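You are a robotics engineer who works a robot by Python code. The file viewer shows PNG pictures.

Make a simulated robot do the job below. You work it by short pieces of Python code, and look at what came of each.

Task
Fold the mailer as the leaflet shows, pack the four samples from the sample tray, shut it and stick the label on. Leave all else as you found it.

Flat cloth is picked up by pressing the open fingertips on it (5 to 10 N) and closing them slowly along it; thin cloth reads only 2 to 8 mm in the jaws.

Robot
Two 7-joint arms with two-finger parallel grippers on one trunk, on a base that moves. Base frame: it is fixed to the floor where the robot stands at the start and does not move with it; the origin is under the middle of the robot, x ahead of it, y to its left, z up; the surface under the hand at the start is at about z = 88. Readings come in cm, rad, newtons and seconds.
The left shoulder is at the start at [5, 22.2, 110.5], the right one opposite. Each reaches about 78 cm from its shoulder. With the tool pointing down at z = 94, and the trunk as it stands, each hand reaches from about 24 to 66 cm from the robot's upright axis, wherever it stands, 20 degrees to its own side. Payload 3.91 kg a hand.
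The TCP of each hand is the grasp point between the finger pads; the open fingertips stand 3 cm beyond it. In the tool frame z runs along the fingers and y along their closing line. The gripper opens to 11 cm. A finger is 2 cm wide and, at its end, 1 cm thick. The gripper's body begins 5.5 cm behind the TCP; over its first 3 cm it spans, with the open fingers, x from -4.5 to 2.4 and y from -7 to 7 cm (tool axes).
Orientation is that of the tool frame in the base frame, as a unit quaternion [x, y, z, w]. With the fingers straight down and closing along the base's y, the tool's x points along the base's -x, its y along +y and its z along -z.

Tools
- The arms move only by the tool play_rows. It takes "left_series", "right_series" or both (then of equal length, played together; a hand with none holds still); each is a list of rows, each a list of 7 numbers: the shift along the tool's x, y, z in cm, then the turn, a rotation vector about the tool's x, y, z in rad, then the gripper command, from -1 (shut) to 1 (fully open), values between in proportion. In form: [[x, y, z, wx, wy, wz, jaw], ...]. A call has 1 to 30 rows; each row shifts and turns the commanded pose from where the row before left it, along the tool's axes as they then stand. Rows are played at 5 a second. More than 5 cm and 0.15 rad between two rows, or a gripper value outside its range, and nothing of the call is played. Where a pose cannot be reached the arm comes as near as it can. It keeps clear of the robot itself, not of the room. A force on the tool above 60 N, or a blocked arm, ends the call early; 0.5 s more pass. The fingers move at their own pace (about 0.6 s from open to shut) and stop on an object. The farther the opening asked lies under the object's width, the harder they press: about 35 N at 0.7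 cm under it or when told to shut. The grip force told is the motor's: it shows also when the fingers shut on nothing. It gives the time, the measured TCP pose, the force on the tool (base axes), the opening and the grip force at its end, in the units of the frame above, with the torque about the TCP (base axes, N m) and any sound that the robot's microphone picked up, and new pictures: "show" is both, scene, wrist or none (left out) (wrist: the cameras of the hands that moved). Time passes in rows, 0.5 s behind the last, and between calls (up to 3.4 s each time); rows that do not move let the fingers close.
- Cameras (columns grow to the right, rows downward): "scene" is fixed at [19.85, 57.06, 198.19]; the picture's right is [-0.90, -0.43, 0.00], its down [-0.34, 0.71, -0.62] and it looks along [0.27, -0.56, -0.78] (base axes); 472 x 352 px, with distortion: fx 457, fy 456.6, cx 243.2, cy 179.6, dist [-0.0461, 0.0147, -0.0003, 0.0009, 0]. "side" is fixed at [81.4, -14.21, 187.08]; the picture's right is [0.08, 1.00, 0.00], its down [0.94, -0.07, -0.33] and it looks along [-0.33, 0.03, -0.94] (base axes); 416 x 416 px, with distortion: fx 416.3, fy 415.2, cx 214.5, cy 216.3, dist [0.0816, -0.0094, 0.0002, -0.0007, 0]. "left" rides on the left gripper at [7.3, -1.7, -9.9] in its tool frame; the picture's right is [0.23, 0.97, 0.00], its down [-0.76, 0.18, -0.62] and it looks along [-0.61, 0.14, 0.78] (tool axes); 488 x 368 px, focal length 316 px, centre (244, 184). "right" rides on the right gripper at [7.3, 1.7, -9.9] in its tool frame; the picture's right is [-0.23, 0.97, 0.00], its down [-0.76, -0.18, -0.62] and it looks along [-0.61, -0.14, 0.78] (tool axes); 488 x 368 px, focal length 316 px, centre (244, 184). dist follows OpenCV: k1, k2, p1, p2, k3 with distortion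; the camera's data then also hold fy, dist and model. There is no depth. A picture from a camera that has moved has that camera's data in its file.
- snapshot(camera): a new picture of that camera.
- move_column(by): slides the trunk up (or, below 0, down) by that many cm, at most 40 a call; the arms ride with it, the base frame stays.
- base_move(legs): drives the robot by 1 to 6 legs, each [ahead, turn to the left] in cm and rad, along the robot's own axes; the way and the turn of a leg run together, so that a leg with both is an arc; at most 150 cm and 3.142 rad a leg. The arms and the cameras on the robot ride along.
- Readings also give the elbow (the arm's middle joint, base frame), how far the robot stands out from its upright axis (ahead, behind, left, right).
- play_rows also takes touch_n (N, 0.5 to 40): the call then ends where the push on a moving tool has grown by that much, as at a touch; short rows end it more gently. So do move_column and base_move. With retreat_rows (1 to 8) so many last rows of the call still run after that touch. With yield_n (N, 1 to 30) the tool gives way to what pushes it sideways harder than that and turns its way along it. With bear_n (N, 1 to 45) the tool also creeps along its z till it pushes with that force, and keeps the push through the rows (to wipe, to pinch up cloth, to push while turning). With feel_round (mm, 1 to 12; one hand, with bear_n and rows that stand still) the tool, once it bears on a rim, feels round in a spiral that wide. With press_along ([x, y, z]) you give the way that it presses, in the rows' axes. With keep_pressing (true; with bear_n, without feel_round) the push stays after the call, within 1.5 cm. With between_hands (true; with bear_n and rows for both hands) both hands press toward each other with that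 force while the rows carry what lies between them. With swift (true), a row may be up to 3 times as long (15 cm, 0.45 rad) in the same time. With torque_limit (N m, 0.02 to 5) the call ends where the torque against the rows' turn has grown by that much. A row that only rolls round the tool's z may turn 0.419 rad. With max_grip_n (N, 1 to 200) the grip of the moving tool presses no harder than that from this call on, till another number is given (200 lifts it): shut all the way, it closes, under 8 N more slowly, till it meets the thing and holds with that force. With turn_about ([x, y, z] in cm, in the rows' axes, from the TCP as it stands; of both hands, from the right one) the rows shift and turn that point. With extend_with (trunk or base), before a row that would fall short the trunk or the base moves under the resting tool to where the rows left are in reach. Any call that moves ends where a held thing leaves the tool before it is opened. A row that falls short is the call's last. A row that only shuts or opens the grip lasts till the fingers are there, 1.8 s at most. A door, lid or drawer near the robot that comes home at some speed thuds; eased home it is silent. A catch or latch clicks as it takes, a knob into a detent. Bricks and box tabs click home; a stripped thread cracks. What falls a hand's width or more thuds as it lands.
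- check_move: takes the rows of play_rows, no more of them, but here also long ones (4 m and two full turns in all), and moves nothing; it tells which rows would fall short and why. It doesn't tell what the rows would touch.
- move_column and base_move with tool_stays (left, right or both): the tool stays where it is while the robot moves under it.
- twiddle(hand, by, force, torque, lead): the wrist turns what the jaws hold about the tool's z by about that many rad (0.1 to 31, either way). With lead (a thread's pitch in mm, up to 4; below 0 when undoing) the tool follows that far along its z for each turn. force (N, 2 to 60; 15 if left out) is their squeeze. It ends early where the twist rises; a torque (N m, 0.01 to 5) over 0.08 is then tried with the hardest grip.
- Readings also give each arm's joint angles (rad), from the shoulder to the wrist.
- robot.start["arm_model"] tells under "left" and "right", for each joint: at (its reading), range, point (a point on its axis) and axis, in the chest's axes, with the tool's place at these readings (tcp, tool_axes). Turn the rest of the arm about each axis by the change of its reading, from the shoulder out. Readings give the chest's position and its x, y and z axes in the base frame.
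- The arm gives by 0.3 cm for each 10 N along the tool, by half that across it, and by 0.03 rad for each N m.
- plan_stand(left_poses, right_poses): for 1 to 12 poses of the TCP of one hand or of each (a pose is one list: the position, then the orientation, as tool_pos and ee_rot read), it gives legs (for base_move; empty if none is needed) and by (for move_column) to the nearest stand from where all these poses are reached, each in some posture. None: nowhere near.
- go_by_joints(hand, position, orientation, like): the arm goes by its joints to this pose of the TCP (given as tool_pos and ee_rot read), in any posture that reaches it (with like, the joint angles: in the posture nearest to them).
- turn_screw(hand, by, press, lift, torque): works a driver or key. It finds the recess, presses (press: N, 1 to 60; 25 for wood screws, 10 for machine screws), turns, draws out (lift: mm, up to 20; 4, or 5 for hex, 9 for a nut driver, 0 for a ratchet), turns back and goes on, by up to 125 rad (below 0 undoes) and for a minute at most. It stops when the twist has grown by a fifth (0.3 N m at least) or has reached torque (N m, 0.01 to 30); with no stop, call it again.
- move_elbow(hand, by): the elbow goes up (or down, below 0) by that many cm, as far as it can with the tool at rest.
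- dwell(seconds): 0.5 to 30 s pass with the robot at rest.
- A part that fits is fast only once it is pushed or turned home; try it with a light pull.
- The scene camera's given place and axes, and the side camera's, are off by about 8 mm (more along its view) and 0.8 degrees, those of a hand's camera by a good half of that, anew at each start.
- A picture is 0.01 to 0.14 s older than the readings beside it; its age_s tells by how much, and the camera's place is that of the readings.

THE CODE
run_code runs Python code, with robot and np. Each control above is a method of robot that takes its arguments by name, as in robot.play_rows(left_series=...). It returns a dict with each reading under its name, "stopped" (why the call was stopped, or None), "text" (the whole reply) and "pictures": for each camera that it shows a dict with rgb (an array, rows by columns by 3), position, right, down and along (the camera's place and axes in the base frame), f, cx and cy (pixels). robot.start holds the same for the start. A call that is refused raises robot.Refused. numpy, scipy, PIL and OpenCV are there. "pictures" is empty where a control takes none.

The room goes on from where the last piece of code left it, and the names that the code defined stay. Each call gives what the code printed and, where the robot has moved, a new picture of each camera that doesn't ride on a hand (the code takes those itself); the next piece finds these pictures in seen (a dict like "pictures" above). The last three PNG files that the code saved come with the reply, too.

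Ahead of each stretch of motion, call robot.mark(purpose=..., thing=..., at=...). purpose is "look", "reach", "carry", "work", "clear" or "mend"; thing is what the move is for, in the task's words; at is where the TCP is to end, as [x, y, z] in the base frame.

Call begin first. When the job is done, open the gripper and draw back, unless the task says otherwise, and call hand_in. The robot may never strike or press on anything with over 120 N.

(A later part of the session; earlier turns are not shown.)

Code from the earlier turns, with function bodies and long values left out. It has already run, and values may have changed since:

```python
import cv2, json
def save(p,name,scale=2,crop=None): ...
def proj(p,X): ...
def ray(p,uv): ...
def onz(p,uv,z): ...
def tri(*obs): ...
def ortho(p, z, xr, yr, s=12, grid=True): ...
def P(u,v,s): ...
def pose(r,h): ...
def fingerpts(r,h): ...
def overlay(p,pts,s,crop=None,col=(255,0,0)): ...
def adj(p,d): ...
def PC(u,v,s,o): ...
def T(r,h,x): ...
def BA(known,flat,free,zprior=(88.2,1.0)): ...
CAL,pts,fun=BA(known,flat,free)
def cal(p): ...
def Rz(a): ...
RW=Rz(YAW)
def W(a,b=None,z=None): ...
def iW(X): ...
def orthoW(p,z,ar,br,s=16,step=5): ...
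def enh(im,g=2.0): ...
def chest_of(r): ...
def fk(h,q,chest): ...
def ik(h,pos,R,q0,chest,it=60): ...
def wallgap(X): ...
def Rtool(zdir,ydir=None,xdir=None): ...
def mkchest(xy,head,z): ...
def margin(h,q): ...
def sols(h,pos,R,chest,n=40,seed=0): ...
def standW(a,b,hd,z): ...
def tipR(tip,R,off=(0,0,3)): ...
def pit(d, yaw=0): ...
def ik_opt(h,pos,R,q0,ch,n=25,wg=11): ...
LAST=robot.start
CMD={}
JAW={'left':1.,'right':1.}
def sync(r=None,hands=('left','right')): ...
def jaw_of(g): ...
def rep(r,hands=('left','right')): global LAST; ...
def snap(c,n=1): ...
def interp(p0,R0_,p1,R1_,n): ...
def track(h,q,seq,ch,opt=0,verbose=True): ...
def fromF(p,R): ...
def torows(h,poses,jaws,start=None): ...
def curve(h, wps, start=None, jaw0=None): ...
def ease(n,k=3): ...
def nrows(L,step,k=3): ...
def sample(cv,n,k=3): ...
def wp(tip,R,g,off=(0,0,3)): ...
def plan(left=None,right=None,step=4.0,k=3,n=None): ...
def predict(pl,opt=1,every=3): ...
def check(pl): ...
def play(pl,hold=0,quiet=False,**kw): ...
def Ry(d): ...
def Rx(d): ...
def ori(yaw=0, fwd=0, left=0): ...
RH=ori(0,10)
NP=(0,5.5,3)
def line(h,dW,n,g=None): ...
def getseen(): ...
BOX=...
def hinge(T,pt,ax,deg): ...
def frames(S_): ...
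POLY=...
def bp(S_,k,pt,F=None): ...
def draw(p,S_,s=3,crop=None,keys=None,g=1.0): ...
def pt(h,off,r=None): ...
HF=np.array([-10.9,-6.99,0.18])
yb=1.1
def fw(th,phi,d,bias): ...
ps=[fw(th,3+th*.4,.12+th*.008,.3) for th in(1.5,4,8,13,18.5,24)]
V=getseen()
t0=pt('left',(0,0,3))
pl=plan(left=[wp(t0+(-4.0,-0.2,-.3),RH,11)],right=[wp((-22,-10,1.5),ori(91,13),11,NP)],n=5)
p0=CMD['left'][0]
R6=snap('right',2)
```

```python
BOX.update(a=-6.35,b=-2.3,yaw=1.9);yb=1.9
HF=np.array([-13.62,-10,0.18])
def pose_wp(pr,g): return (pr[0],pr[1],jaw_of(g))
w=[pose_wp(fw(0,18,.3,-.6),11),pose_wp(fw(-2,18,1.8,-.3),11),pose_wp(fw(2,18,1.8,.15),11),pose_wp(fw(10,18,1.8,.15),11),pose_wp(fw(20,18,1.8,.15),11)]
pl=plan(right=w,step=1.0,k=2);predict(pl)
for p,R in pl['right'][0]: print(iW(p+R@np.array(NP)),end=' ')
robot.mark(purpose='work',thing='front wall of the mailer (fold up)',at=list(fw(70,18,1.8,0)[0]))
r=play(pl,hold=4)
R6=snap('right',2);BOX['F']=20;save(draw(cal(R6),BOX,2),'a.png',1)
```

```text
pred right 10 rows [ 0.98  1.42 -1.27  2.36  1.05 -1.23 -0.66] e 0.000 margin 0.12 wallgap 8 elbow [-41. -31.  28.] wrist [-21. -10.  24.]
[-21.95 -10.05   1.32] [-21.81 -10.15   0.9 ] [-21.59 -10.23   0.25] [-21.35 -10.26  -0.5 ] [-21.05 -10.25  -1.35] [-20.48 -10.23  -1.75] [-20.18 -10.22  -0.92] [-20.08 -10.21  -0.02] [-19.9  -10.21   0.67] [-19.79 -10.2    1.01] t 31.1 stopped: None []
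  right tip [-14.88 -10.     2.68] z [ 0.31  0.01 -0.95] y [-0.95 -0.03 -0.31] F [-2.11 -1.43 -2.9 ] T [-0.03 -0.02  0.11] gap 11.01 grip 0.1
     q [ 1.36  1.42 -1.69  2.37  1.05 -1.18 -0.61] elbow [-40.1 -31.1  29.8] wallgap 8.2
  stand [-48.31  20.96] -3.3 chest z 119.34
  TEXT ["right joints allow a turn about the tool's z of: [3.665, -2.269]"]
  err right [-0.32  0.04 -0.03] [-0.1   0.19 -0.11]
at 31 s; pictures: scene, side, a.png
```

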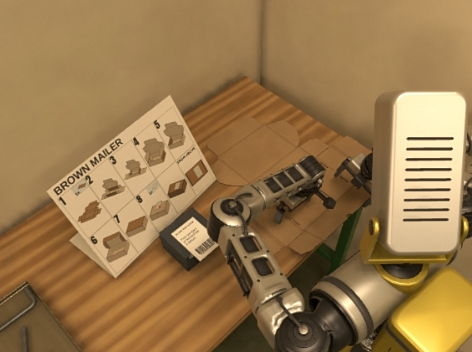

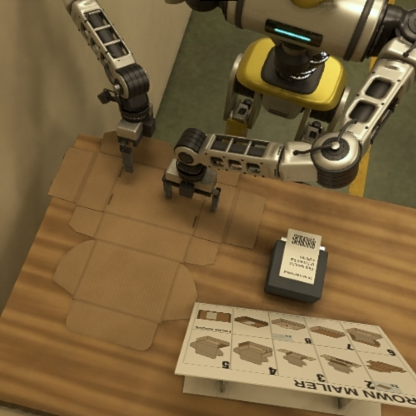

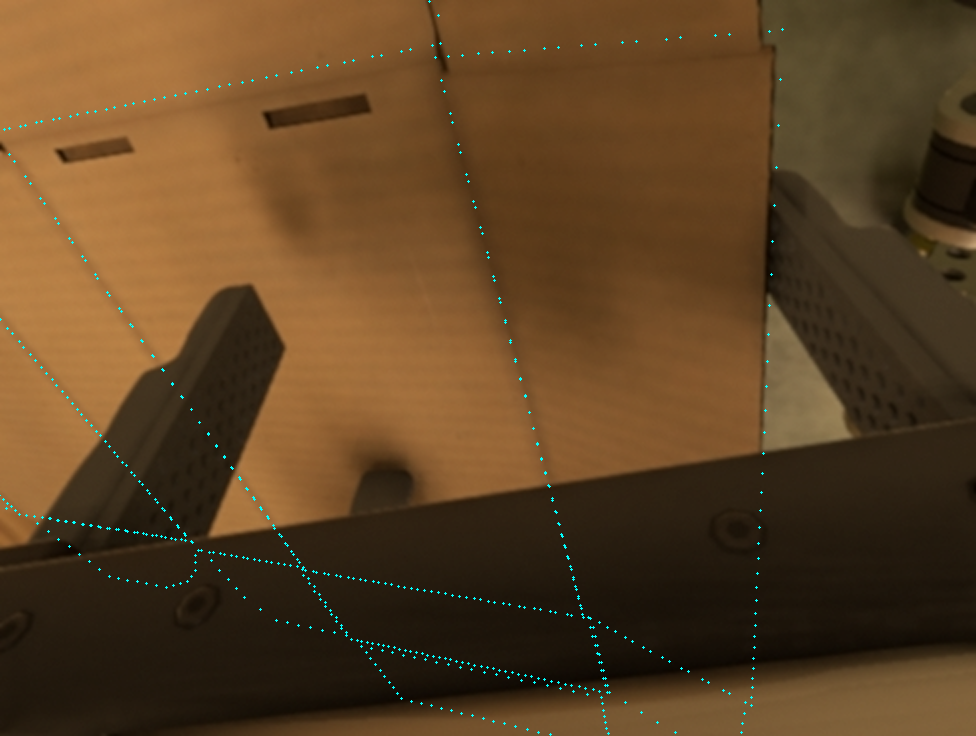

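```python
def still(h,n): return {h:([CMD[h]]*n,[JAW[h]]*n)}
r=play(still('left',3),bear_n=28,keep_pressing=True)
def fw2(th,r_,phi=18):
    t=np.radians(th);v=r_*np.array([-np.cos(t),0,np.sin(t)])+0.1*np.array([-np.sin(t),0,-np.cos(t)])
    R=RW@Rz(np.radians(yb))@RW.T@ori(90,phi)
    return tipR(HF+Rz(np.radians(yb))@v,R,NP),R
w=[pose_wp(fw(th,18,d,b),11) for th,d,b in((32,1.7,.2),(45,1.6,.15),(58,1.4,.05))]+[pose_wp(fw2(th,6.0),11) for th in(72,85,97,108)]
pl=plan(right=w,step=1.3,k=2);predict(pl)
r=play(pl,hold=3);rep(r,['left'])
R6=snap('right',2);BOX['F']=108;V=getseen()
save(draw(cal(R6),BOX,2),'a.png',1);save(draw(V['side'],BOX,4,(20,90,300,380),g=1.5),'b.png',1);save(draw(V['scene'],BOX,6,(220,110,400,260),g=1.5),'c.png',1)
```

```text
t 31.9 stopped: None []
  left tip [-7.49  6.93  0.41] z [ 0.18  0.   -0.98] y [-0.  1.  0.] F [ 4.46  1.   29.3 ] T [0.06 0.02 0.1 ] gap 10.98 grip 0.2
     q [ 1.51 -0.14 -1.82  1.37 -1.77  1.32 -1.52] elbow [-13.1  34.7  29.3] wallgap 72.3
  stand [-48.31  20.96] -3.3 chest z 119.52
  TEXT ["left joints allow a turn about the tool's z of: [1.396, -5.061]"]
  err left [0. 0. 0.] [0. 0. 0.]
 pred right 10 rows [ 1.42  1.22 -1.5   2.1   1.26 -1.31 -0.75] e 0.000 margin 0.16 wallgap 8 elbow [-34. -30.  30.] wrist [-13. -10.  29.]
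t 34.6 stopped: None []
  right tip [-6.97 -9.74  7.67] z [ 0.3   0.01 -0.95] y [-0.95 -0.03 -0.3 ] F [-2.99  0.92  1.  ] T [-0.    0.14  0.02] gap 11.01 grip 0.1
     q [ 1.45  1.22 -1.56  2.11  1.26 -1.29 -0.74] elbow [-34.5 -29.9  30.9] wallgap 9.0
  stand [-48.31  20.96] -3.3 chest z 119.98
  TEXT ["right joints allow a turn about the tool's z of: [3.665, -2.269]"]
  err right [-0.32  0.04  0.06] [-0.11  0.35 -0.27]
t 34.6 stopped: None []
  left tip [-7.49  6.93  0.4 ] z [ 0.18  0.   -0.98] y [-0.  1.  0.] F [ 3.35  3.14 29.1 ] T [0.08 0.03 0.12] gap 10.98 grip 0.0
     q [ 1.5  -0.14 -1.83  1.35 -1.77  1.32 -1.52] elbow [-13.7  34.6  29.1] wallgap 72.3
  stand [-48.31  20.96] -3.3 chest z 119.98
at 35 s; pictures: scene, side, a.png, b.png, c.png
```

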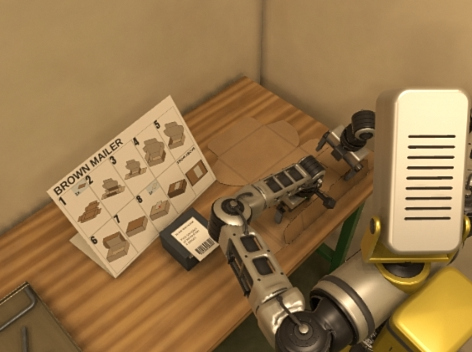

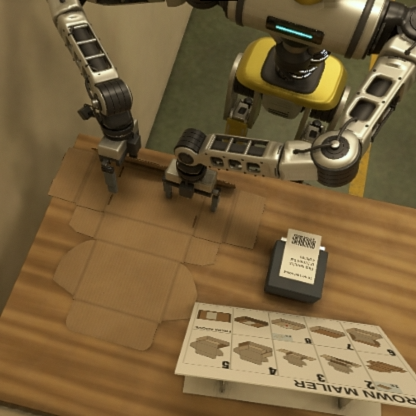

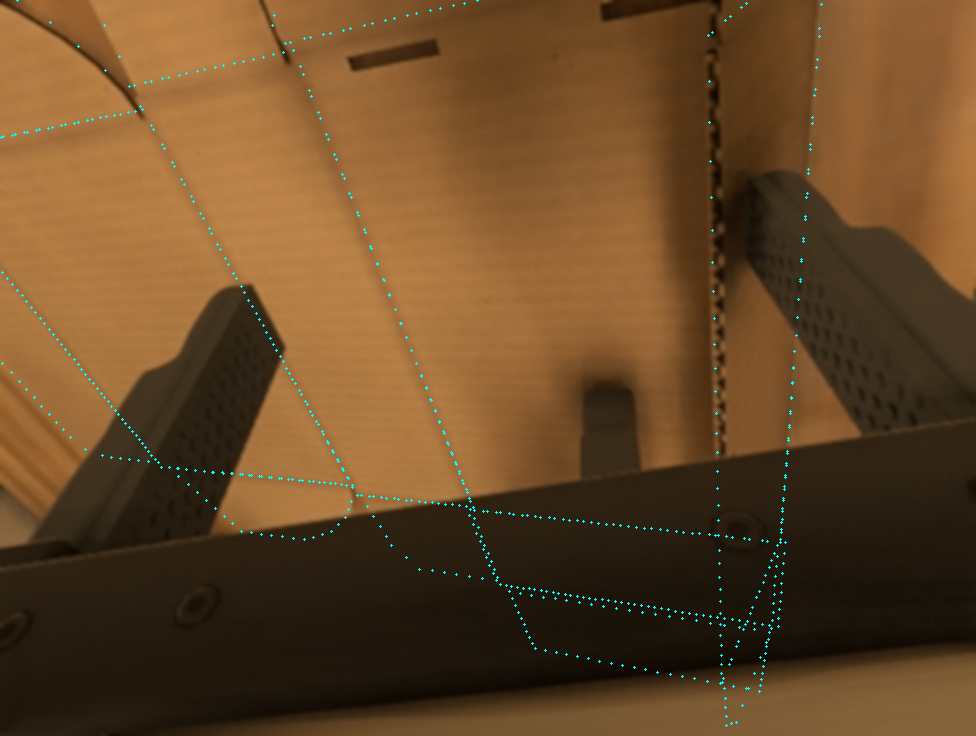

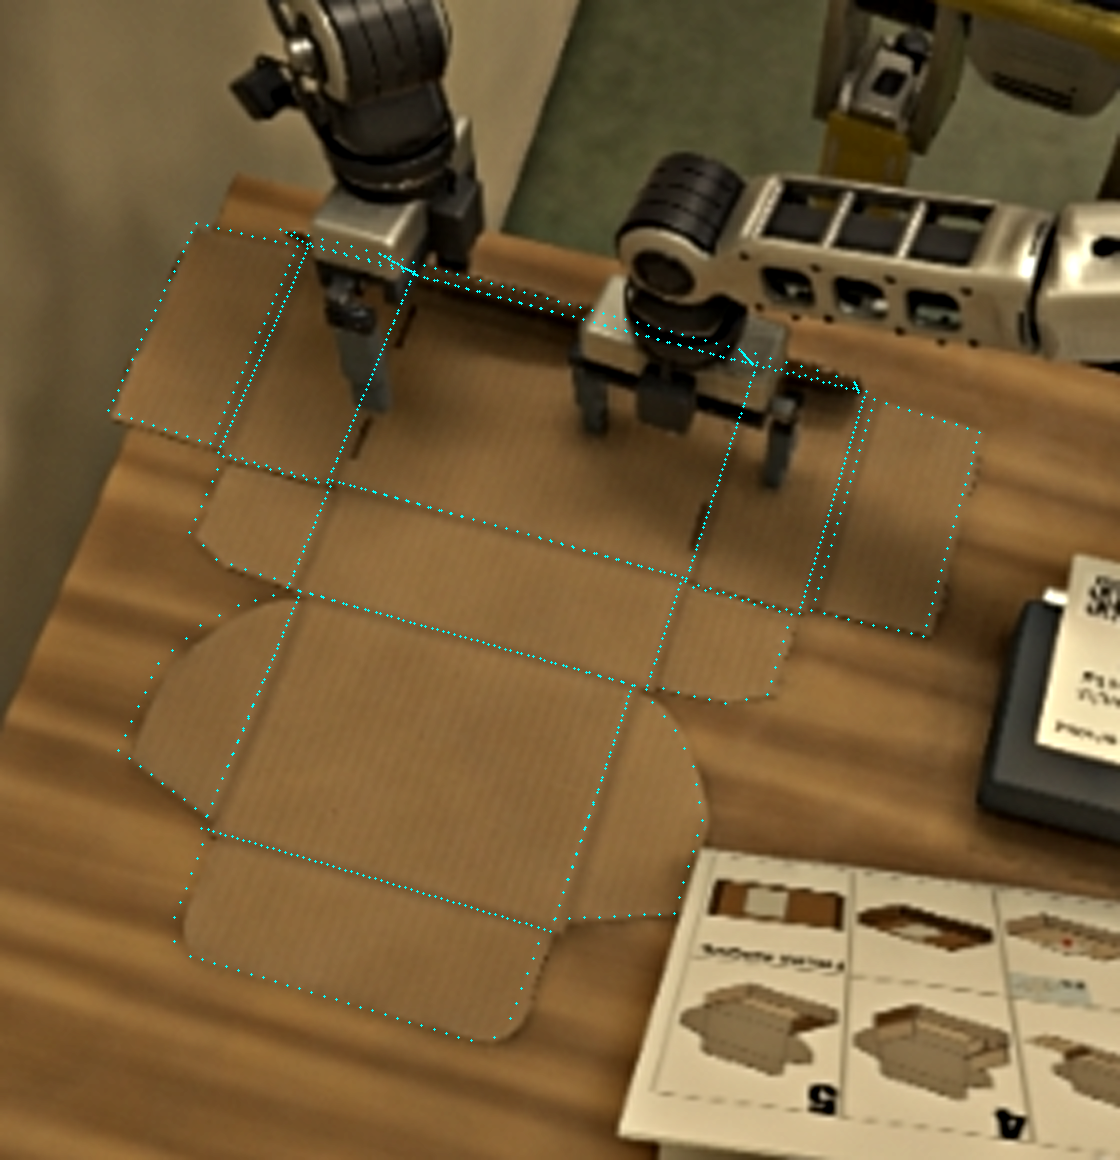

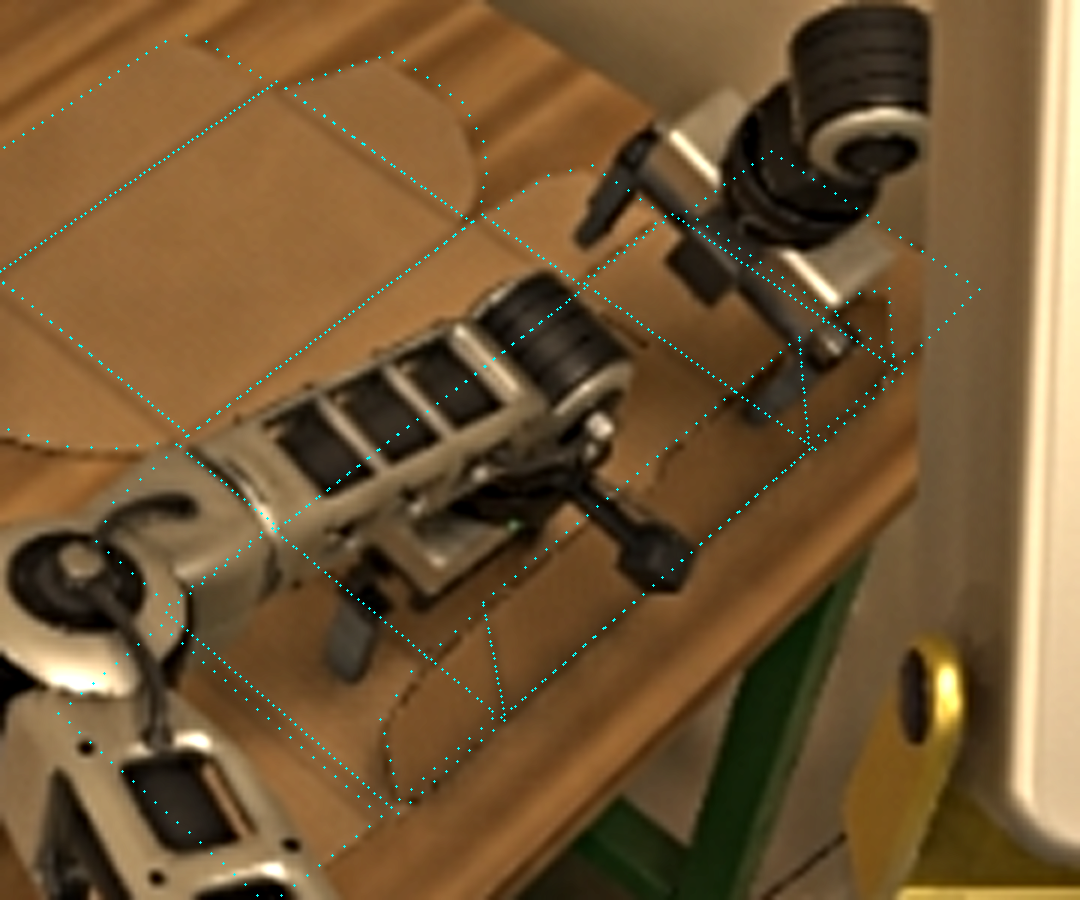

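```python
BOX.update(b=-2.07)
for n,s in(('L',1),('R',-1)): POLY['d'+n]=[(a,s*b) for a,b in [(15.3,10.7),(15.6,12.2),(16.9,14),(18.7,15.6),(21.7,16.9),(27,16.95),(29.2,10.7)]]
pl=plan(right=[pose_wp(fw2(th,6.0),11) for th in(92,76)],n=3,k=1)
r=play(pl,hold=2)
def fitang(p,uv,key,poly_edge,rng,panel=None,S_=None):
    # angle at which the panel's edge passes through the pixel
    S_=dict(S_ or BOX);best=[]
    for t in np.arange(rng[0],rng[1],.25):
        S_[key]=t;X=bp(S_,panel or key,poly_edge);q=proj(p,W(np.linspace(X[0],X[1],300)))
        best.append((np.linalg.norm(q-uv,axis=1).min(),t))
    return min(best)
R6=snap('right',2);BOX['F']=85;V=getseen()
save(draw(cal(R6),BOX,2),'a.png',1);save(draw(V['side'],BOX,4,(20,90,300,280),g=1.5),'b.png',1)
```

```text
t 36.3 stopped: None []
  right tip [-10.13  -9.96   7.74] z [ 0.31  0.01 -0.95] y [-0.95 -0.03 -0.31] F [-0.94  0.69 -0.7 ] T [ 0.04  0.05 -0.01] gap 11.01 grip 0.1
     q [ 1.44  1.31 -1.56  2.23  1.23 -1.29 -0.7 ] elbow [-37.  -30.5  30.6] wallgap 8.6
  stand [-48.31  20.96] -3.3 chest z 119.98
  TEXT ["right joints allow a turn about the tool's z of: [3.665, -2.269]"]
  err right [-0.19 -0.07  0.06] [-0.19 -0.   -0.38]
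at 36 s; pictures: scene, side, a.png, b.png
```

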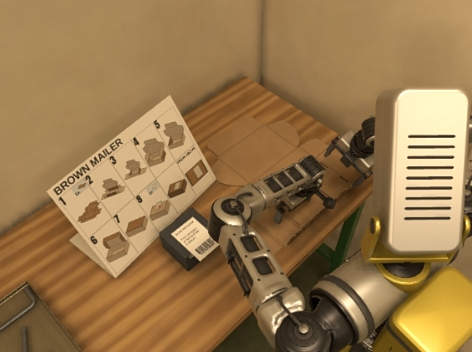

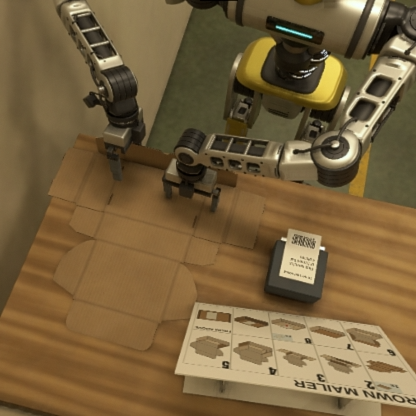

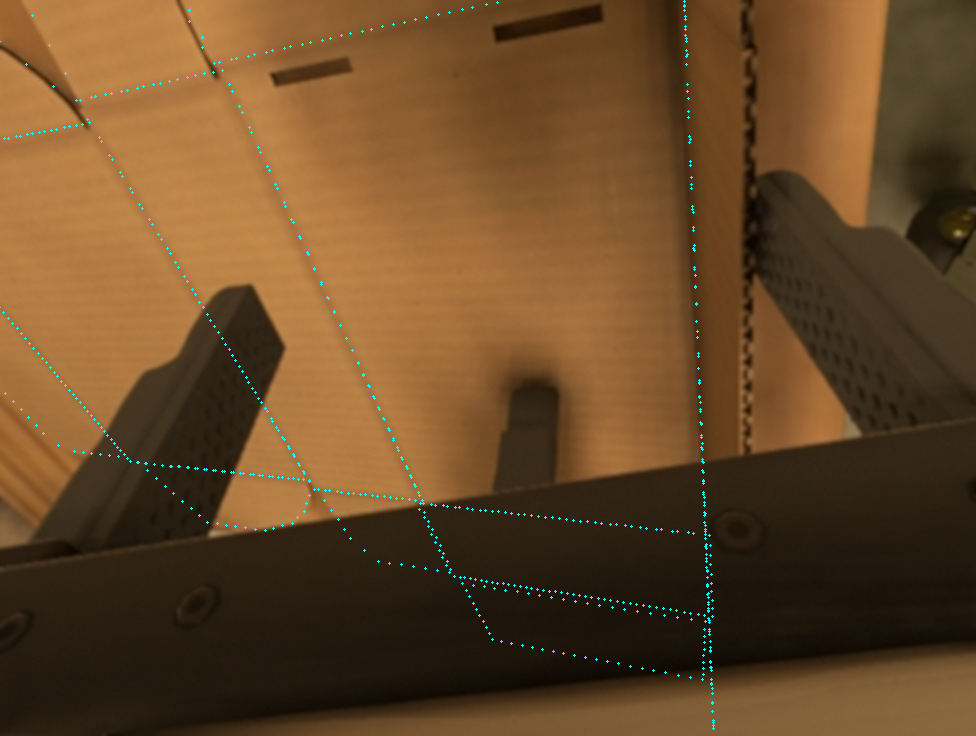

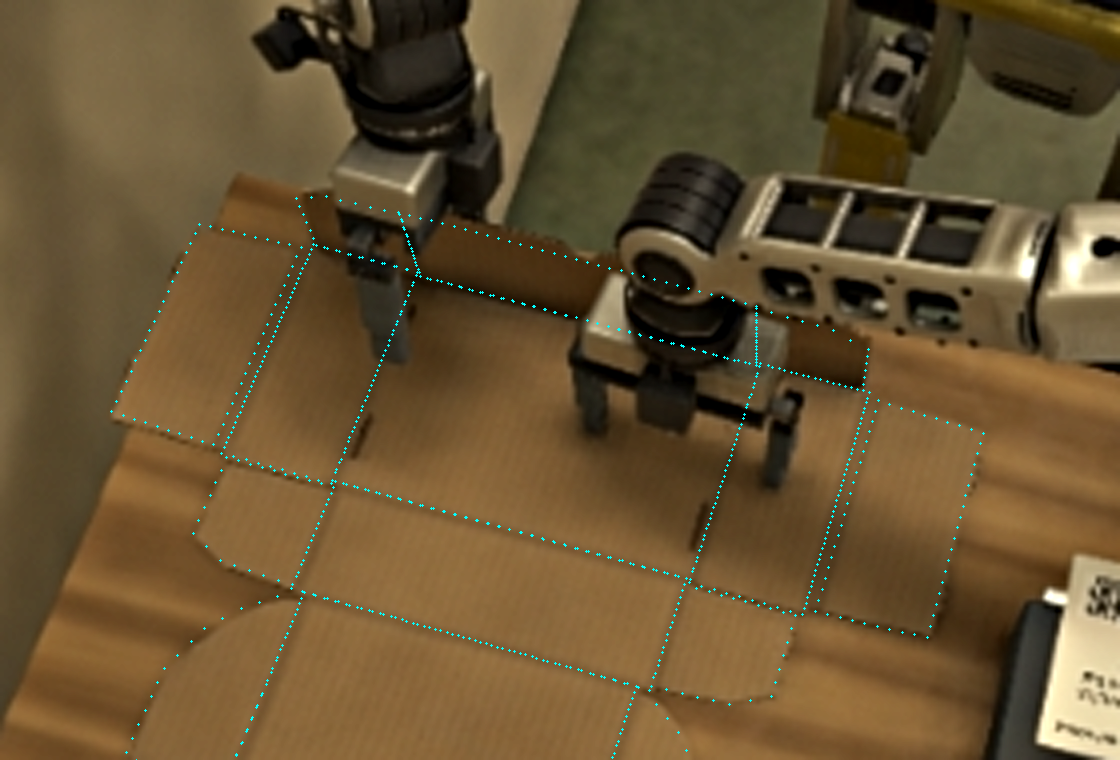

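```python
TOPF=[(-14.85,-11.5),(-14.85,11.5)]
print(fitang(cal(R6),P(747,300,2),'F',TOPF,(50,130)))
pl=plan(right=[pose_wp(fw2(th,6.0),11) for th in(92,106,120)],n=5,k=2)
r=play(pl,hold=2)
Ra=snap('right',1)
pl=plan(right=[pose_wp(fw2(th,6.0),11) for th in(100,82)],n=3,k=1)
r=play(pl)
R6=snap('right',2);BOX['F']=118;save(draw(cal(Ra),BOX,2),'a.png',1)
BOX['F']=89;save(draw(cal(R6),BOX,2),'b.png',1)
```

```text
(np.float64(0.6256574547731096), np.float64(77.0))
t 37.8 stopped: None []
  right tip [-5.62 -9.93  7.19] z [ 0.3   0.01 -0.95] y [-0.95 -0.02 -0.3 ] F [-3.69  1.05  1.5 ] T [ 0.06  0.23 -0.01] gap 11.01 grip 0.1
     q [ 1.42  1.19 -1.54  2.05  1.25 -1.28 -0.76] elbow [-33.3 -29.6  30.2] wallgap 9.3
  stand [-48.31  20.96] -3.3 chest z 119.98
  TEXT ["right joints allow a turn about the tool's z of: [3.84, -2.269]"]
  err right [-0.12 -0.19  0.07] [-0.03  0.45 -0.42]
t 39.0 stopped: None []
  right tip [-9.22 -9.98  7.78] z [ 0.31  0.   -0.95] y [-0.95 -0.03 -0.31] F [-0.38  0.38 -0.7 ] T [0.01 0.05 0.01] gap 11.01 grip 0.0
     q [ 1.42  1.3  -1.53  2.2   1.23 -1.3  -0.71] elbow [-36.5 -30.2  30.8] wallgap 8.8
  stand [-48.31  20.96] -3.3 chest z 119.98
  TEXT ["right joints allow a turn about the tool's z of: [3.665, -2.269]"]
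  err right [ 0.1  -0.11 -0.03] [-0.27 -0.1  -0.24]
at 39 s; pictures: scene, side, a.png, b.png
```

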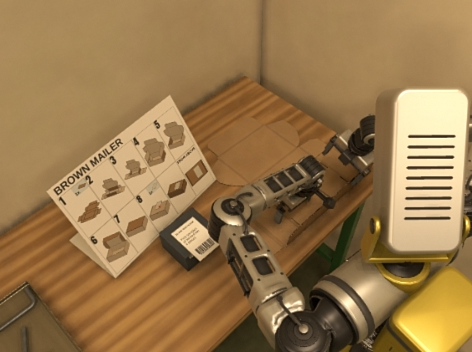

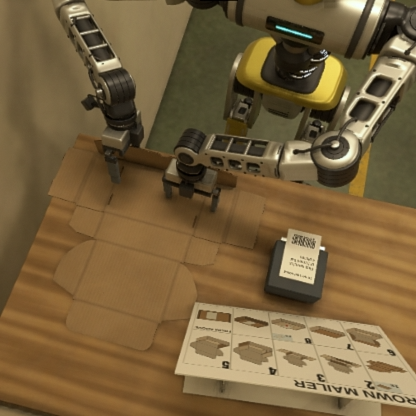

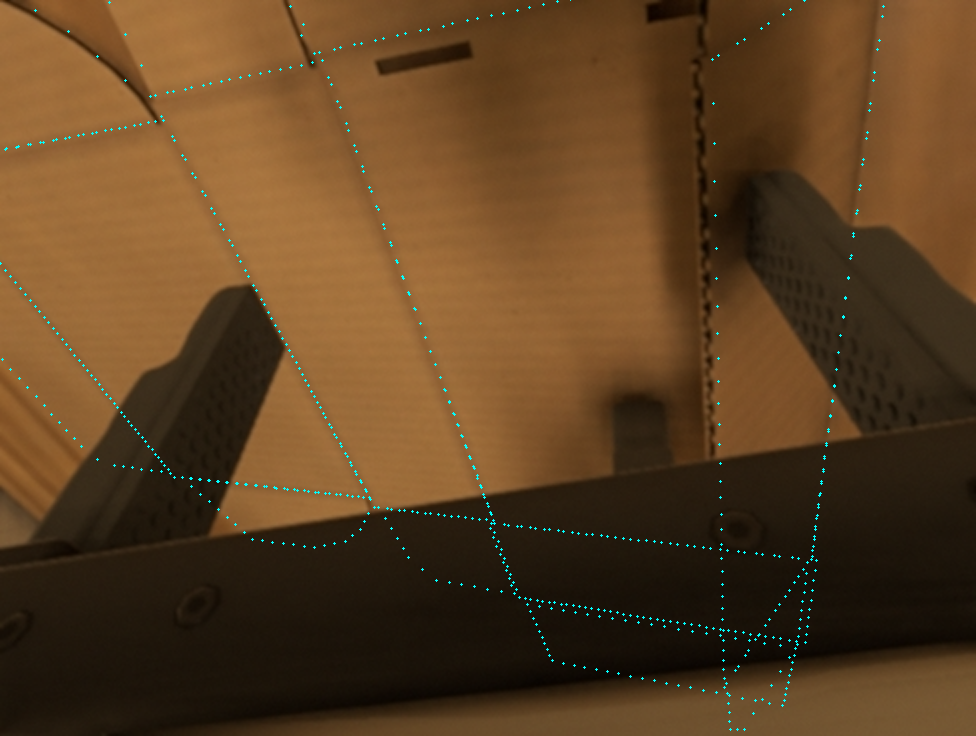

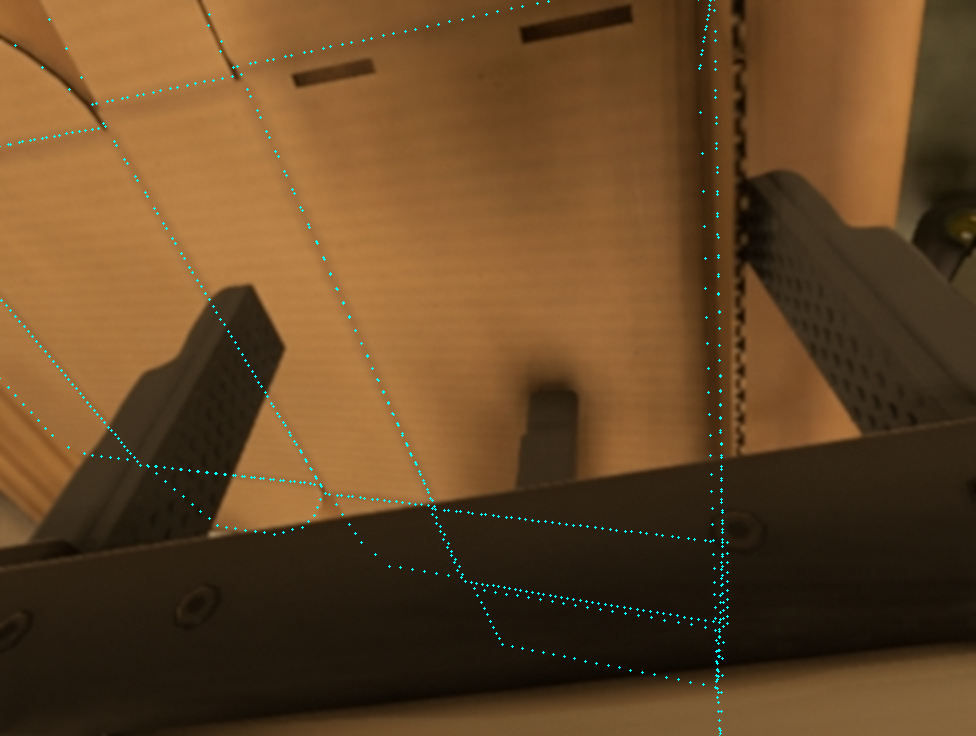

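```python
print(fitang(cal(Ra),P(705,300,2),'F',TOPF,(50,130)),fitang(cal(R6),P(740,300,2),'F',TOPF,(50,130)))
pl=plan(right=[pose_wp(fw2(66,6.0),11)],n=2,k=1)
r=play(pl,hold=3)
R6=snap('right',2);BOX['F']=78;save(draw(cal(R6),BOX,2),'b.png',1)
```

```text
(np.float64(0.20338931112071246), np.float64(120.25)) (np.float64(0.08286792514647377), np.float64(83.75))
t 40.2 stopped: None []
  right tip [-10.78 -10.02   7.4 ] z [ 0.31  0.   -0.95] y [-0.95 -0.03 -0.31] F [-0.3  0.2  0.6] T [ 0.02 -0.02 -0.01] gap 11.01 grip 0.1
     q [ 1.4   1.34 -1.54  2.26  1.22 -1.29 -0.69] elbow [-37.5 -30.6  30.7] wallgap 8.5
  stand [-48.31  20.96] -3.3 chest z 119.98
  TEXT ["right joints allow a turn about the tool's z of: [3.665, -2.269]"]
  err right [ 0.14 -0.09  0.08] [-0.27 -0.1  -0.24]
at 40 s; pictures: scene, side, b.png
```

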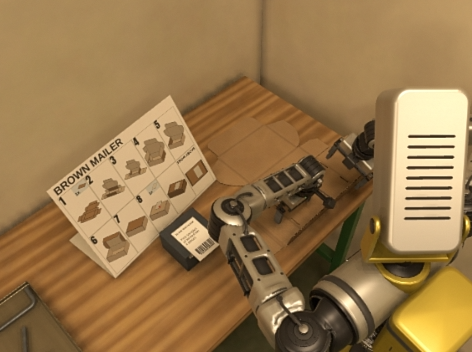

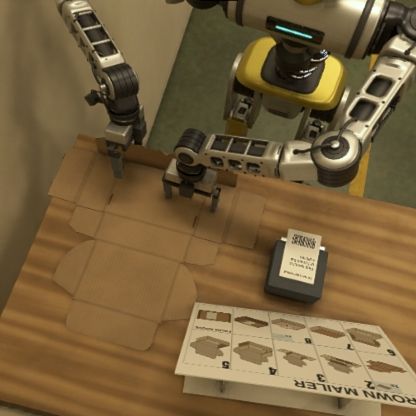

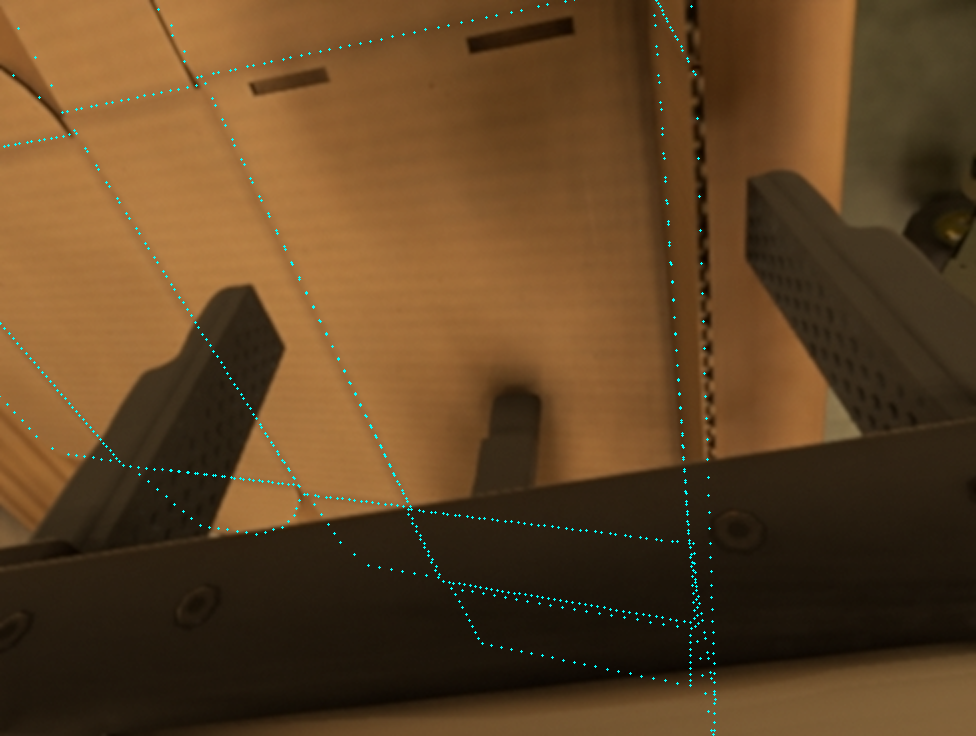

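```python
BOX['F']=77.7
ch=chest_of(LAST)
def Rb(S_=None): return RW@Rz(np.radians((S_ or BOX)['yaw']))@RW.T
def pinchF(th,rt=4.2,bb=-3.2,S_=None):
    S2=dict(S_ or BOX);S2['F']=th;S2['z']-=.07
    return bp(S2,'F',(-7.55-rt,bb)),Rb(S2)@ori(90,90-th)
seq=[('p78',*pinchF(78)),('p110',*pinchF(110)),('p134',*pinchF(134)),('p90',*pinchF(90))]
B2=dict(BOX,a=-12.5,yaw=0,z=13);seq.append(('lift',*pinchF(90,S_=B2)));B2['z']=.25;seq.append(('down',*pinchF(90,S_=B2)))
seq.append(('hold',(-12.5,-3,0),ori(0,12)));seq.append(('flap',(-12.5,-24,0),ori(0,0)))
track('right',np.array(LAST['right_joint angles']),seq,ch,1)
def fork(th,sl,rr=12,bt=10.7,cam=1,S_=None):
    S2=dict(S_ or B2);S2['B']=th;S2['L']=0;F=frames(S2)['L'][:3,:3];s=np.radians(sl)
    return bp(S2,'L',(7.55+rr,bt)),Rtool(F@[0,-np.cos(s),-np.sin(s)],xdir=F@[cam,0,0])
for cam in(1,-1):
    print('cam',cam)
    t,R=fork(0,22,cam=cam)
    seq=[('up',(-6,14,14),ori(0,10) if cam<0 else ori(-90,0,-30)),('pre',t+(0,8,8),R),('in',t+(0,0,4),R)]+[('t%d'%th,*fork(th,22,cam=cam)) for th in(25,60,90,115,140)]
    track('left',np.array(LAST['left_joint angles']),seq,ch,1)
```

```text
p78    [ 1.35  1.23 -1.59  2.34  1.18 -1.35 -0.51] e 0.000 m 0.17 gap 9 [-35. -30.  29.]
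   p110   [ 1.64  0.85 -1.91  1.74  1.82 -1.54 -0.82] e 0.000 m 0.22 gap 10 [-25. -24.  33.]
   p134   [ 1.59  0.52 -2.1   1.17  2.15 -1.79 -1.11] e 0.000 m 0.21 gap 15 [-19. -16.  32.]
   p90    [ 1.52  1.1  -1.72  2.14  1.45 -1.42 -0.62] e 0.000 m 0.26 gap 11 [-31. -28.  31.]
   lift   [ 2.04  1.22 -1.78  2.36  1.85 -1.62 -0.5 ] e 0.000 m 0.15 gap 9 [-36. -30.  37.]
   down   [ 1.47  1.23 -1.71  2.38  1.38 -1.44 -0.47] e 0.000 m 0.11 gap 9 [-35. -30.  31.]
   hold   [ 1.25  1.07 -1.62  2.22  1.05 -1.32  1.16] e 0.000 m 0.15 gap 9 [-31. -28.  27.]
   flap   [ 1.14  1.38 -1.42  1.75  1.44 -1.33  0.32] e 0.000 m 0.31 gap 8 [-40. -31.  29.]
cam 1
   up     [ 1.91  0.56 -1.92  1.94 -1.54  0.78 -2.97] e 0.333 m 0.03 gap 74 [-16.  55.  40.]
   pre    [ 1.42 -0.05 -2.38  0.06 -2.83 -1.48 -2.97] e 0.531 m 0.03 gap 76 [-13.  38.  26.]
   in     [ 1.34 -0.24 -2.44  0.06 -2.83 -1.2  -2.97] e 0.385 m 0.03 gap 71 [-15.  33.  24.]
   t25    [ 1.42 -0.32 -2.54  0.07 -2.83 -1.03 -2.97] e 0.648 m 0.03 gap 68 [-15.  30.  26.]
   t60    [ 1.6  -0.37 -2.54  0.07 -2.83 -0.99 -2.97] e 1.129 m 0.03 gap 67 [-15.  29.  31.]
   t90    [ 1.76 -0.37 -2.54  0.07 -2.83 -1.04 -2.97] e 1.610 m 0.03 gap 67 [-16.  29.  36.]
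   t115   [ 1.89 -0.37 -2.54  0.07 -2.83 -1.1  -2.97] e 2.040 m 0.03 gap 67 [-16.  29.  39.]
   t140   [ 2.01 -0.37 -2.54  0.07 -2.83 -1.15 -2.97] e 2.483 m 0.03 gap 67 [-17.  29.  42.]
cam -1
   up     [ 1.86  0.11 -1.78  1.62 -1.46  1.39 -1.6 ] e 0.000 m 0.29 gap 73 [-13.  42.  40.]
   pre    [ 0.94  0.39 -0.91  1.12 -1.15  1.07 -2.86] e 0.000 m 0.14 gap 82 [-18.  51.  16.]
   in     [ 0.87  0.1  -0.73  0.89 -1.42  1.08 -2.91] e 0.000 m 0.09 gap 81 [-18.  43.  14.]
   t25    [ 0.64  0.18 -0.62  1.28 -1.76  0.92 -2.97] e 0.168 m 0.03 gap 81 [-23.  46.   9.]
   t60    [ 1.15  0.55 -1.6   1.68 -1.76 -0.01 -2.85] e 0.184 m 0.03 gap 87 [-17.  55.  21.]
   t90    [ 0.65  0.55 -1.17  1.89 -2.69  0.08 -2.79] e 0.000 m 0.13 gap 93 [-25.  56.  11.]
   t115   [ 0.66  0.61 -1.26  1.89 -2.83 -0.15 -2.97] e 0.157 m 0.03 gap 94 [-25.  57.  12.]
   t140   [ 0.97  0.64 -1.54  1.81 -2.83 -0.35 -2.97] e 0.516 m 0.03 gap 96 [-20.  58.  18.]
at 40 s; pictures: none, as the robot has not moved
```

```python
def best_tracks(h,seq,ch,n=24,top=4,opt=1):
    res=[];seen_=[]
    for q in sols(h,tipR(seq[0][1],seq[0][2]),seq[0][2],ch,n):
        q,e=ik_opt(h,tipR(seq[0][1],seq[0][2]),seq[0][2],q,ch,40,wg=-50)
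        if any(np.abs(q-s).max()<.3 for s in seen_): continue
        seen_.append(q);q0=q.copy();p,R,_,_=fk(h,q,ch);mm=9;ee=0;qs=[]
        for nme,tip,R1_ in seq[1:]:
            for pp,RR in interp(p,R,tipR(tip,R1_),R1_,5):
                q,e=ik_opt(h,pp,RR,q,ch,opt,wg=-50);mm=min(mm,margin(h,q));ee=max(ee,e)
            p,R=pp,RR;qs.append(q)
        res.append((ee>2e-3,-mm,ee,q0,qs))
    res.sort(key=lambda t:t[:3])
    for bad,mm,ee,q0,qs in res[:top]: print('  e %.3f m %.2f'%(ee,-mm),q0,'->',qs[len(qs)//2],qs[-1],'elbow0',iW(fk(h,q0,ch)[2][3]).round(0))
    return res
for cam in(1,-1):
  for sl in(22,32):
    print('cam',cam,'slope',sl)
    t,R=fork(0,sl,cam=cam)
    seq=[('in',t+(0,0,4),R)]+[('t%d'%th,*fork(th,sl,cam=cam)) for th in(25,60,90,115,140)]
    best_tracks('left',seq,ch)
```

```text
cam 1 slope 22
  e 0.000 m 0.51 [ 1.12  0.24 -1.4   0.89 -0.69  0.82  0.05] -> [ 0.58  0.52 -1.08  1.89 -2.21  0.13 -0.18] [ 0.62  0.56 -1.53  1.77 -2.35 -0.56 -0.96] elbow0 [-15.  46.  20.]
  e 0.172 m 0.03 [ 0.86  0.08 -0.69  0.89  1.68 -1.1  -2.91] -> [ 0.64  0.54 -1.16  1.89  0.58 -0.09 -2.93] [ 0.06  0.33 -0.79  1.77 -0.7   0.52 -2.94] elbow0 [-18.  42.  14.]
cam 1 slope 32
  e 0.000 m 0.16 [ 0.98  0.15 -0.94  0.95  1.69 -1.04 -2.72] -> [ 0.54  0.49 -1.13  1.97 -0.31 -0.29 -2.15] [-0.24 -0.09 -0.39  1.7  -1.12  0.88 -2.84] elbow0 [-17.  44.  17.]
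  e 0.000 m 0.06 [ 1.18  0.23 -1.4   0.95 -0.97  0.83  0.32] -> [ 0.33  0.37 -0.88  1.97 -2.8   0.3   0.16] [ 0.25  0.42 -1.16  1.7  -2.79 -0.57 -0.73] elbow0 [-14.  46.  21.]
cam -1 slope 22
  e 0.000 m 0.60 [ 0.96  0.17 -1.    0.89  1.99 -0.96  0.19] -> [ 0.63  0.54 -1.15  1.89  0.66 -0.09  0.13] [ 0.42  0.52 -1.27  1.77  0.37  0.45 -0.64] elbow0 [-17.  45.  16.]
  e 0.000 m 0.34 [ 1.44  0.17 -2.16  0.89  0.32  0.76  2.74] -> [ 0.7   0.56 -1.24  1.89 -0.15 -0.07  0.99] [ 0.19  0.43 -0.98  1.77 -0.29  0.45 -0.12] elbow0 [-13.  44.  27.]
  e 0.516 m 0.03 [ 0.88  0.11 -0.77  0.89 -1.39  1.06 -2.92] -> [ 0.64  0.54 -1.16  1.89 -2.56  0.09 -2.93] [ 0.97  0.64 -1.54  1.81 -2.83 -0.35 -2.97] elbow0 [-18.  43.  14.]
  e 0.516 m 0.03 [ 1.5   0.12 -2.33  0.89 -2.59 -0.79 -0.51] -> [ 0.65  0.55 -1.17  1.89 -2.68  0.08 -2.8 ] [ 0.97  0.64 -1.54  1.81 -2.83 -0.35 -2.97] elbow0 [-12.  43.  29.]
cam -1 slope 32
  e 0.000 m 0.54 [ 1.06  0.19 -1.13  0.95  1.88 -0.95  0.39] -> [ 0.51  0.48 -1.11  1.97 -0.24 -0.29  0.9 ] [-0.09  0.17 -0.67  1.7  -0.65  0.64  0.02] elbow0 [-16.  45.  18.]
  e 0.000 m 0.24 [ 1.58  0.11 -2.32  0.95  0.3   0.69  2.88] -> [ 0.65  0.53 -1.26  1.97 -0.54 -0.34  1.31] [-0.18  0.04 -0.52  1.7  -0.93  0.75  0.2 ] elbow0 [-12.  43.  31.]
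  e 0.617 m 0.03 [ 1.02  0.17 -1.03  0.95 -1.37  1.   -2.73] -> [ 0.34  0.38 -0.9   1.97 -2.83  0.29 -2.94] [ 0.81  0.63 -1.38  1.77 -2.83 -0.41 -2.97] elbow0 [-16.  44.  17.]
  e 0.617 m 0.03 [ 1.62  0.07 -2.43  0.95 -2.67 -0.71 -0.34] -> [ 0.34  0.38 -0.9   1.97 -2.83  0.29 -2.94] [ 0.81  0.63 -1.38  1.77 -2.83 -0.41 -2.97] elbow0 [-12.  42.  32.]
at 40 s; pictures: none, as the robot has not moved
```

```python
sync(hands=['left']);t0=pt('left',(0,0,3))
tF,RF=fork(-12,20,cam=1)
lw=[wp(t0+(.5,0,4),RH,11),wp(t0+(2,3,10),ori(5,5),11),wp((-2,16,14),ori(70,0,-20),9),wp((3,20,14),ori(130,0,-48),8),wp((6,21,13),RF,7)]
t,R=pinchF(78,4.2)
t1,_=pinchF(78,5.2,-5.5)
rw=[wp(t1+(.8,0,0),R,6),wp(t,R,2.5)]
pl=plan(left=lw,right=rw,step=4.2);check(pl)
for p,R in pl['left'][0][::3]: print(iW(p+3*R[:,2]),R[:,2]@RW,'cam',iW(p+R@[7.3,-1.7,-9.9]))
```

```text
pred left 30 rows [ 1.22  0.61 -1.35  1.17 -0.61  1.03  0.32] e 0.000 margin 0.27 wallgap 45 elbow [-17.  57.  24.] wrist [ 8. 42. 20.]
 pred right 30 rows [ 1.35  1.23 -1.59  2.34  1.18 -1.35 -0.51] e 0.000 margin 0.18 wallgap 8 elbow [-35. -30.  29.] wrist [-19.  -6.  26.]
every row is in reach
[-7.33  6.92  2.04] [ 0.18  0.   -0.98] cam [-16.8    5.21  13.44]
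[-5.22 10.46 10.81] [ 0.07 -0.02 -1.  ] cam [-13.09   7.88  23.21]
[-3.99 12.99 12.71] [ 0.   -0.13 -0.99] cam [-9.44  9.45 26.14]
[-2.99 14.77 13.73] [-0.02 -0.25 -0.97] cam [-5.77 11.37 27.99]
[-1.65 16.44 14.04] [-0.02 -0.38 -0.92] cam [-1.55 14.44 28.82]
[ 0.08 18.17 14.08] [-0.07 -0.54 -0.84] cam [ 3.51 19.09 28.57]
[ 2.05 19.57 14.03] [-0.04 -0.68 -0.73] cam [ 7.57 24.15 27.11]
[ 3.54 20.31 13.9 ] [-0.04 -0.78 -0.62] cam [10.81 28.09 24.35]
[ 4.66 20.82 13.59] [-0.09 -0.86 -0.5 ] cam [13.3  31.07 20.14]
[ 5.7  21.02 13.15] [-0.08 -0.92 -0.37] cam [13.89 33.25 15.6 ]
at 40 s; pictures: scene, side
```

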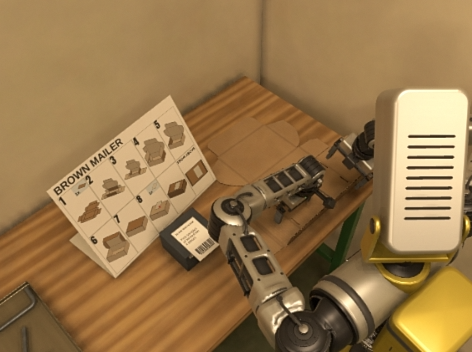

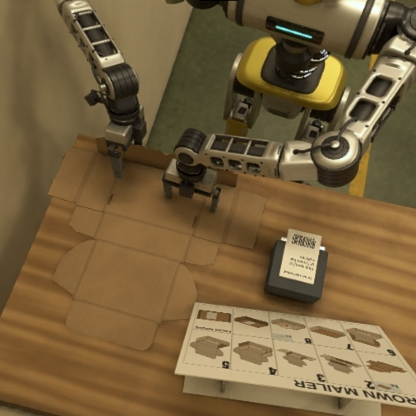

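```python
from scipy.spatial import cKDTree
from matplotlib.path import Path as MPath
```

```text
Traceback (most recent call last):
  File "code34", line 3, in <module>
    from matplotlib.path import Path as MPath
ModuleNotFoundError: No module named 'matplotlib'
at 40 s; pictures: none, as the robot has not moved
```

```python
from scipy.spatial import cKDTree
def boxpts(x,y,z,d=.7):
    g=[np.linspace(a,b,max(2,int(np.ceil((b-a)/d))+1)) for a,b in(x,y,z)]
    X=np.stack(np.meshgrid(*g,indexing='ij'),-1).reshape(-1,3)
    on=np.zeros(len(X),bool)
    for i,(a,b) in enumerate((x,y,z)): on|=np.isclose(X[:,i],a)|np.isclose(X[:,i],b)
    return X[on]
def cylpts(r,z0,z1):
    return np.array([[r*np.cos(t),r*np.sin(t),z] for t in np.linspace(0,2*np.pi,24,endpoint=False) for z in np.arange(z0,z1+.01,1)])
_body={}
def handpts(h,g):
    s=-1 if h=='left' else 1
    if h not in _body:
        _body[h]=dict(body=np.vstack([boxpts((-2.4,2.4),(-7,7),(-8.5,-5.5)),boxpts((-2.4,2.4),(-6,6),(-11,-8.5)),boxpts((-4.5,-2.4),(-2.3,2.3),(-11,-5.5))]),
          wrist=cylpts(4.4,-23,-11),cam=np.vstack([boxpts((6.2,10),(s*1.9-1.9,s*1.9+1.9),(-13,-9)),boxpts((3,6.2),(s*.9-.8,s*.9+.8),(-13,-11))]))
    f=np.vstack([boxpts((-1,1),(g/2,g/2+1),(0,3),.5),boxpts((-1.1,1.1),(g/2,g/2+1.6),(-5.5,0),.5)])
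    return dict(_body[h],fingers=np.vstack([f,f*[1,-1,1]]))
def fillpoly(poly,d=.5):
    poly=np.array(poly,np.float32);lo,hi=poly.min(0),poly.max(0)
    G=np.stack(np.meshgrid(np.arange(lo[0],hi[0]+.01,d),np.arange(lo[1],hi[1]+.01,d)),-1).reshape(-1,2)
    G=G[[cv2.pointPolygonTest(poly,(float(x),float(y)),False)>=0 for x,y in G]]
    E=np.vstack([np.linspace(poly[i],poly[(i+1)%len(poly)],int(np.linalg.norm(poly[i]-poly[(i+1)%len(poly)])/d)+2) for i in range(len(poly))])
    return np.vstack([G,E])
FILL={k:fillpoly(POLY[k]) for k in POLY}
def blankpts(S_):
    F=frames(S_);return {k:bp(S_,k,FILL[k],F) for k in POLY}
_a,_b,_c=iW(pts['leafBR']),iW(pts['leafBL']),iW(pts['leafTR'])
LEAF=np.array([_a+u*(_b-_a)+v*(_c-_a) for u in np.linspace(0,1,60) for v in np.linspace(0,1,45)]+[_a+u*(_b-_a)+v*np.array([18.5,3.7,0]) for u in np.linspace(0,1,40) for v in np.linspace(0,1,20)])
OBS={'leaflet':cKDTree(LEAF),'dispenser':cKDTree(np.vstack([boxpts((-2.3,10),(29.8,43.5),(0,7.4)),boxpts((-6.2,0),(31.6,39.5),(7.2,7.5))]))}
def worldhand(h,p,R,g): return {k:iW(p+v@R.T) for k,v in handpts(h,g).items()}
def clearance(pl,boxes=None,lim=2.0,skip=()):
    n=len(next(iter(pl.values()))[0]);worst={}
    def note(k,d,i):
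        if d<lim and d<worst.get(k,(99,))[0]: worst[k]=(round(float(d),1),i)
    cache=None
    for i in range(n):
        S_=boxes[i] if isinstance(boxes,list) else (boxes or BOX)
        if cache is None or cache[0] is not S_: cache=(S_,{k:cKDTree(v) for k,v in blankpts(S_).items()})
        H={}
        for h in('left','right'):
            p,R=pl[h][0][i] if h in pl else CMD[h];j=pl[h][1][i] if h in pl else JAW[h]
            H[h]=worldhand(h,p,R,(j+1)*5.5)
        for h in H:
            if h not in pl and not isinstance(boxes,list): continue
            for part,X in H[h].items():
                for o,t in OBS.items(): note((h,part,o),t.query(X,distance_upper_bound=lim)[0].min(),i)
                for o,t in cache[1].items():
                    if (h,part) not in skip: note((h,part,o),t.query(X,distance_upper_bound=lim)[0].min(),i)
                note((h,part,'wall'),(X[:,1]+36.8-.061*X[:,0]).min(),i)
                on=(X[:,0]>-19.1-.06*X[:,1])&(X[:,1]>-26.7+.06*X[:,0])
                if on.any(): note((h,part,'table'),X[on,2].min(),i)
        t=cKDTree(np.vstack(list(H['left'].values())))
        note(('hands',),t.query(np.vstack(list(H['right'].values())),distance_upper_bound=lim+1)[0].min()-1,i)
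    print(' clearance<%.1f:'%lim,{'/'.join(k):v for k,v in worst.items()})
clearance(pl)
```

```text
clearance<2.0: {'left/fingers/base': (1.6, 0), 'left/fingers/sL': (1.6, 0), 'left/fingers/table': (1.9, 0), 'right/fingers/F': (1.2, 29), 'left/body/dispenser': (1.6, 29)}
at 40 s; pictures: none, as the robot has not moved
```

```python
lw[-1]=wp((6,20.5,14),RF,7)
pl=plan(left=lw,right=rw,step=4.2)
robot.mark(purpose='reach',thing='front wall of the mailer (right hand), lid (left hand)',at=list(rw[-1][0]))
r=play(pl)
def grip(h,g,n=1,**kw):
    return play({h:([CMD[h]]*n,[jaw_of(g)]*n)},**kw)
R6=snap('right',2);save(draw(cal(R6),BOX,2),'a.png',1)
L6=snap('left',2);save(draw(cal(L6),BOX,2),'b.png',1)
```

```text
t 47.6 stopped: None []
  left tip [ 6.06 20.4  12.41] z [-0.09 -0.94 -0.34] y [ 0.2  -0.35  0.92] F [ 0.12 -0.28  0.2 ] T [-0.   -0.02  0.04] gap 7.0 grip 0.1
     q [ 1.19  0.58 -1.29  1.16 -0.67  1.06  0.34] elbow [-16.7  55.8  22.7] wallgap 93.6
  right tip [-14.79  -5.66   4.1 ] z [ 0.21  0.   -0.98] y [-0.98 -0.03 -0.21] F [-1.06  0.21  0.2 ] T [-0.03  0.01  0.01] gap 2.49 grip 0.1
     q [ 1.42  1.23 -1.66  2.35  1.18 -1.34 -0.49] elbow [-34.7 -29.8  29.9] wallgap 9.1
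  stand [-48.31  20.96] -3.3 chest z 119.84
  TEXT ["left joints allow a turn about the tool's z of: [3.491, -3.316]", "right joints allow a turn about the tool's z of: [3.491, -2.443]"]
  err left [ 0.1  -0.1  -1.58] [ 0.27  0.56 -0.69]
  err right [-0.14 -0.1  -0.19] [-0.12 -0.17 -0.31]
at 48 s; pictures: scene, side, a.png, b.png
```

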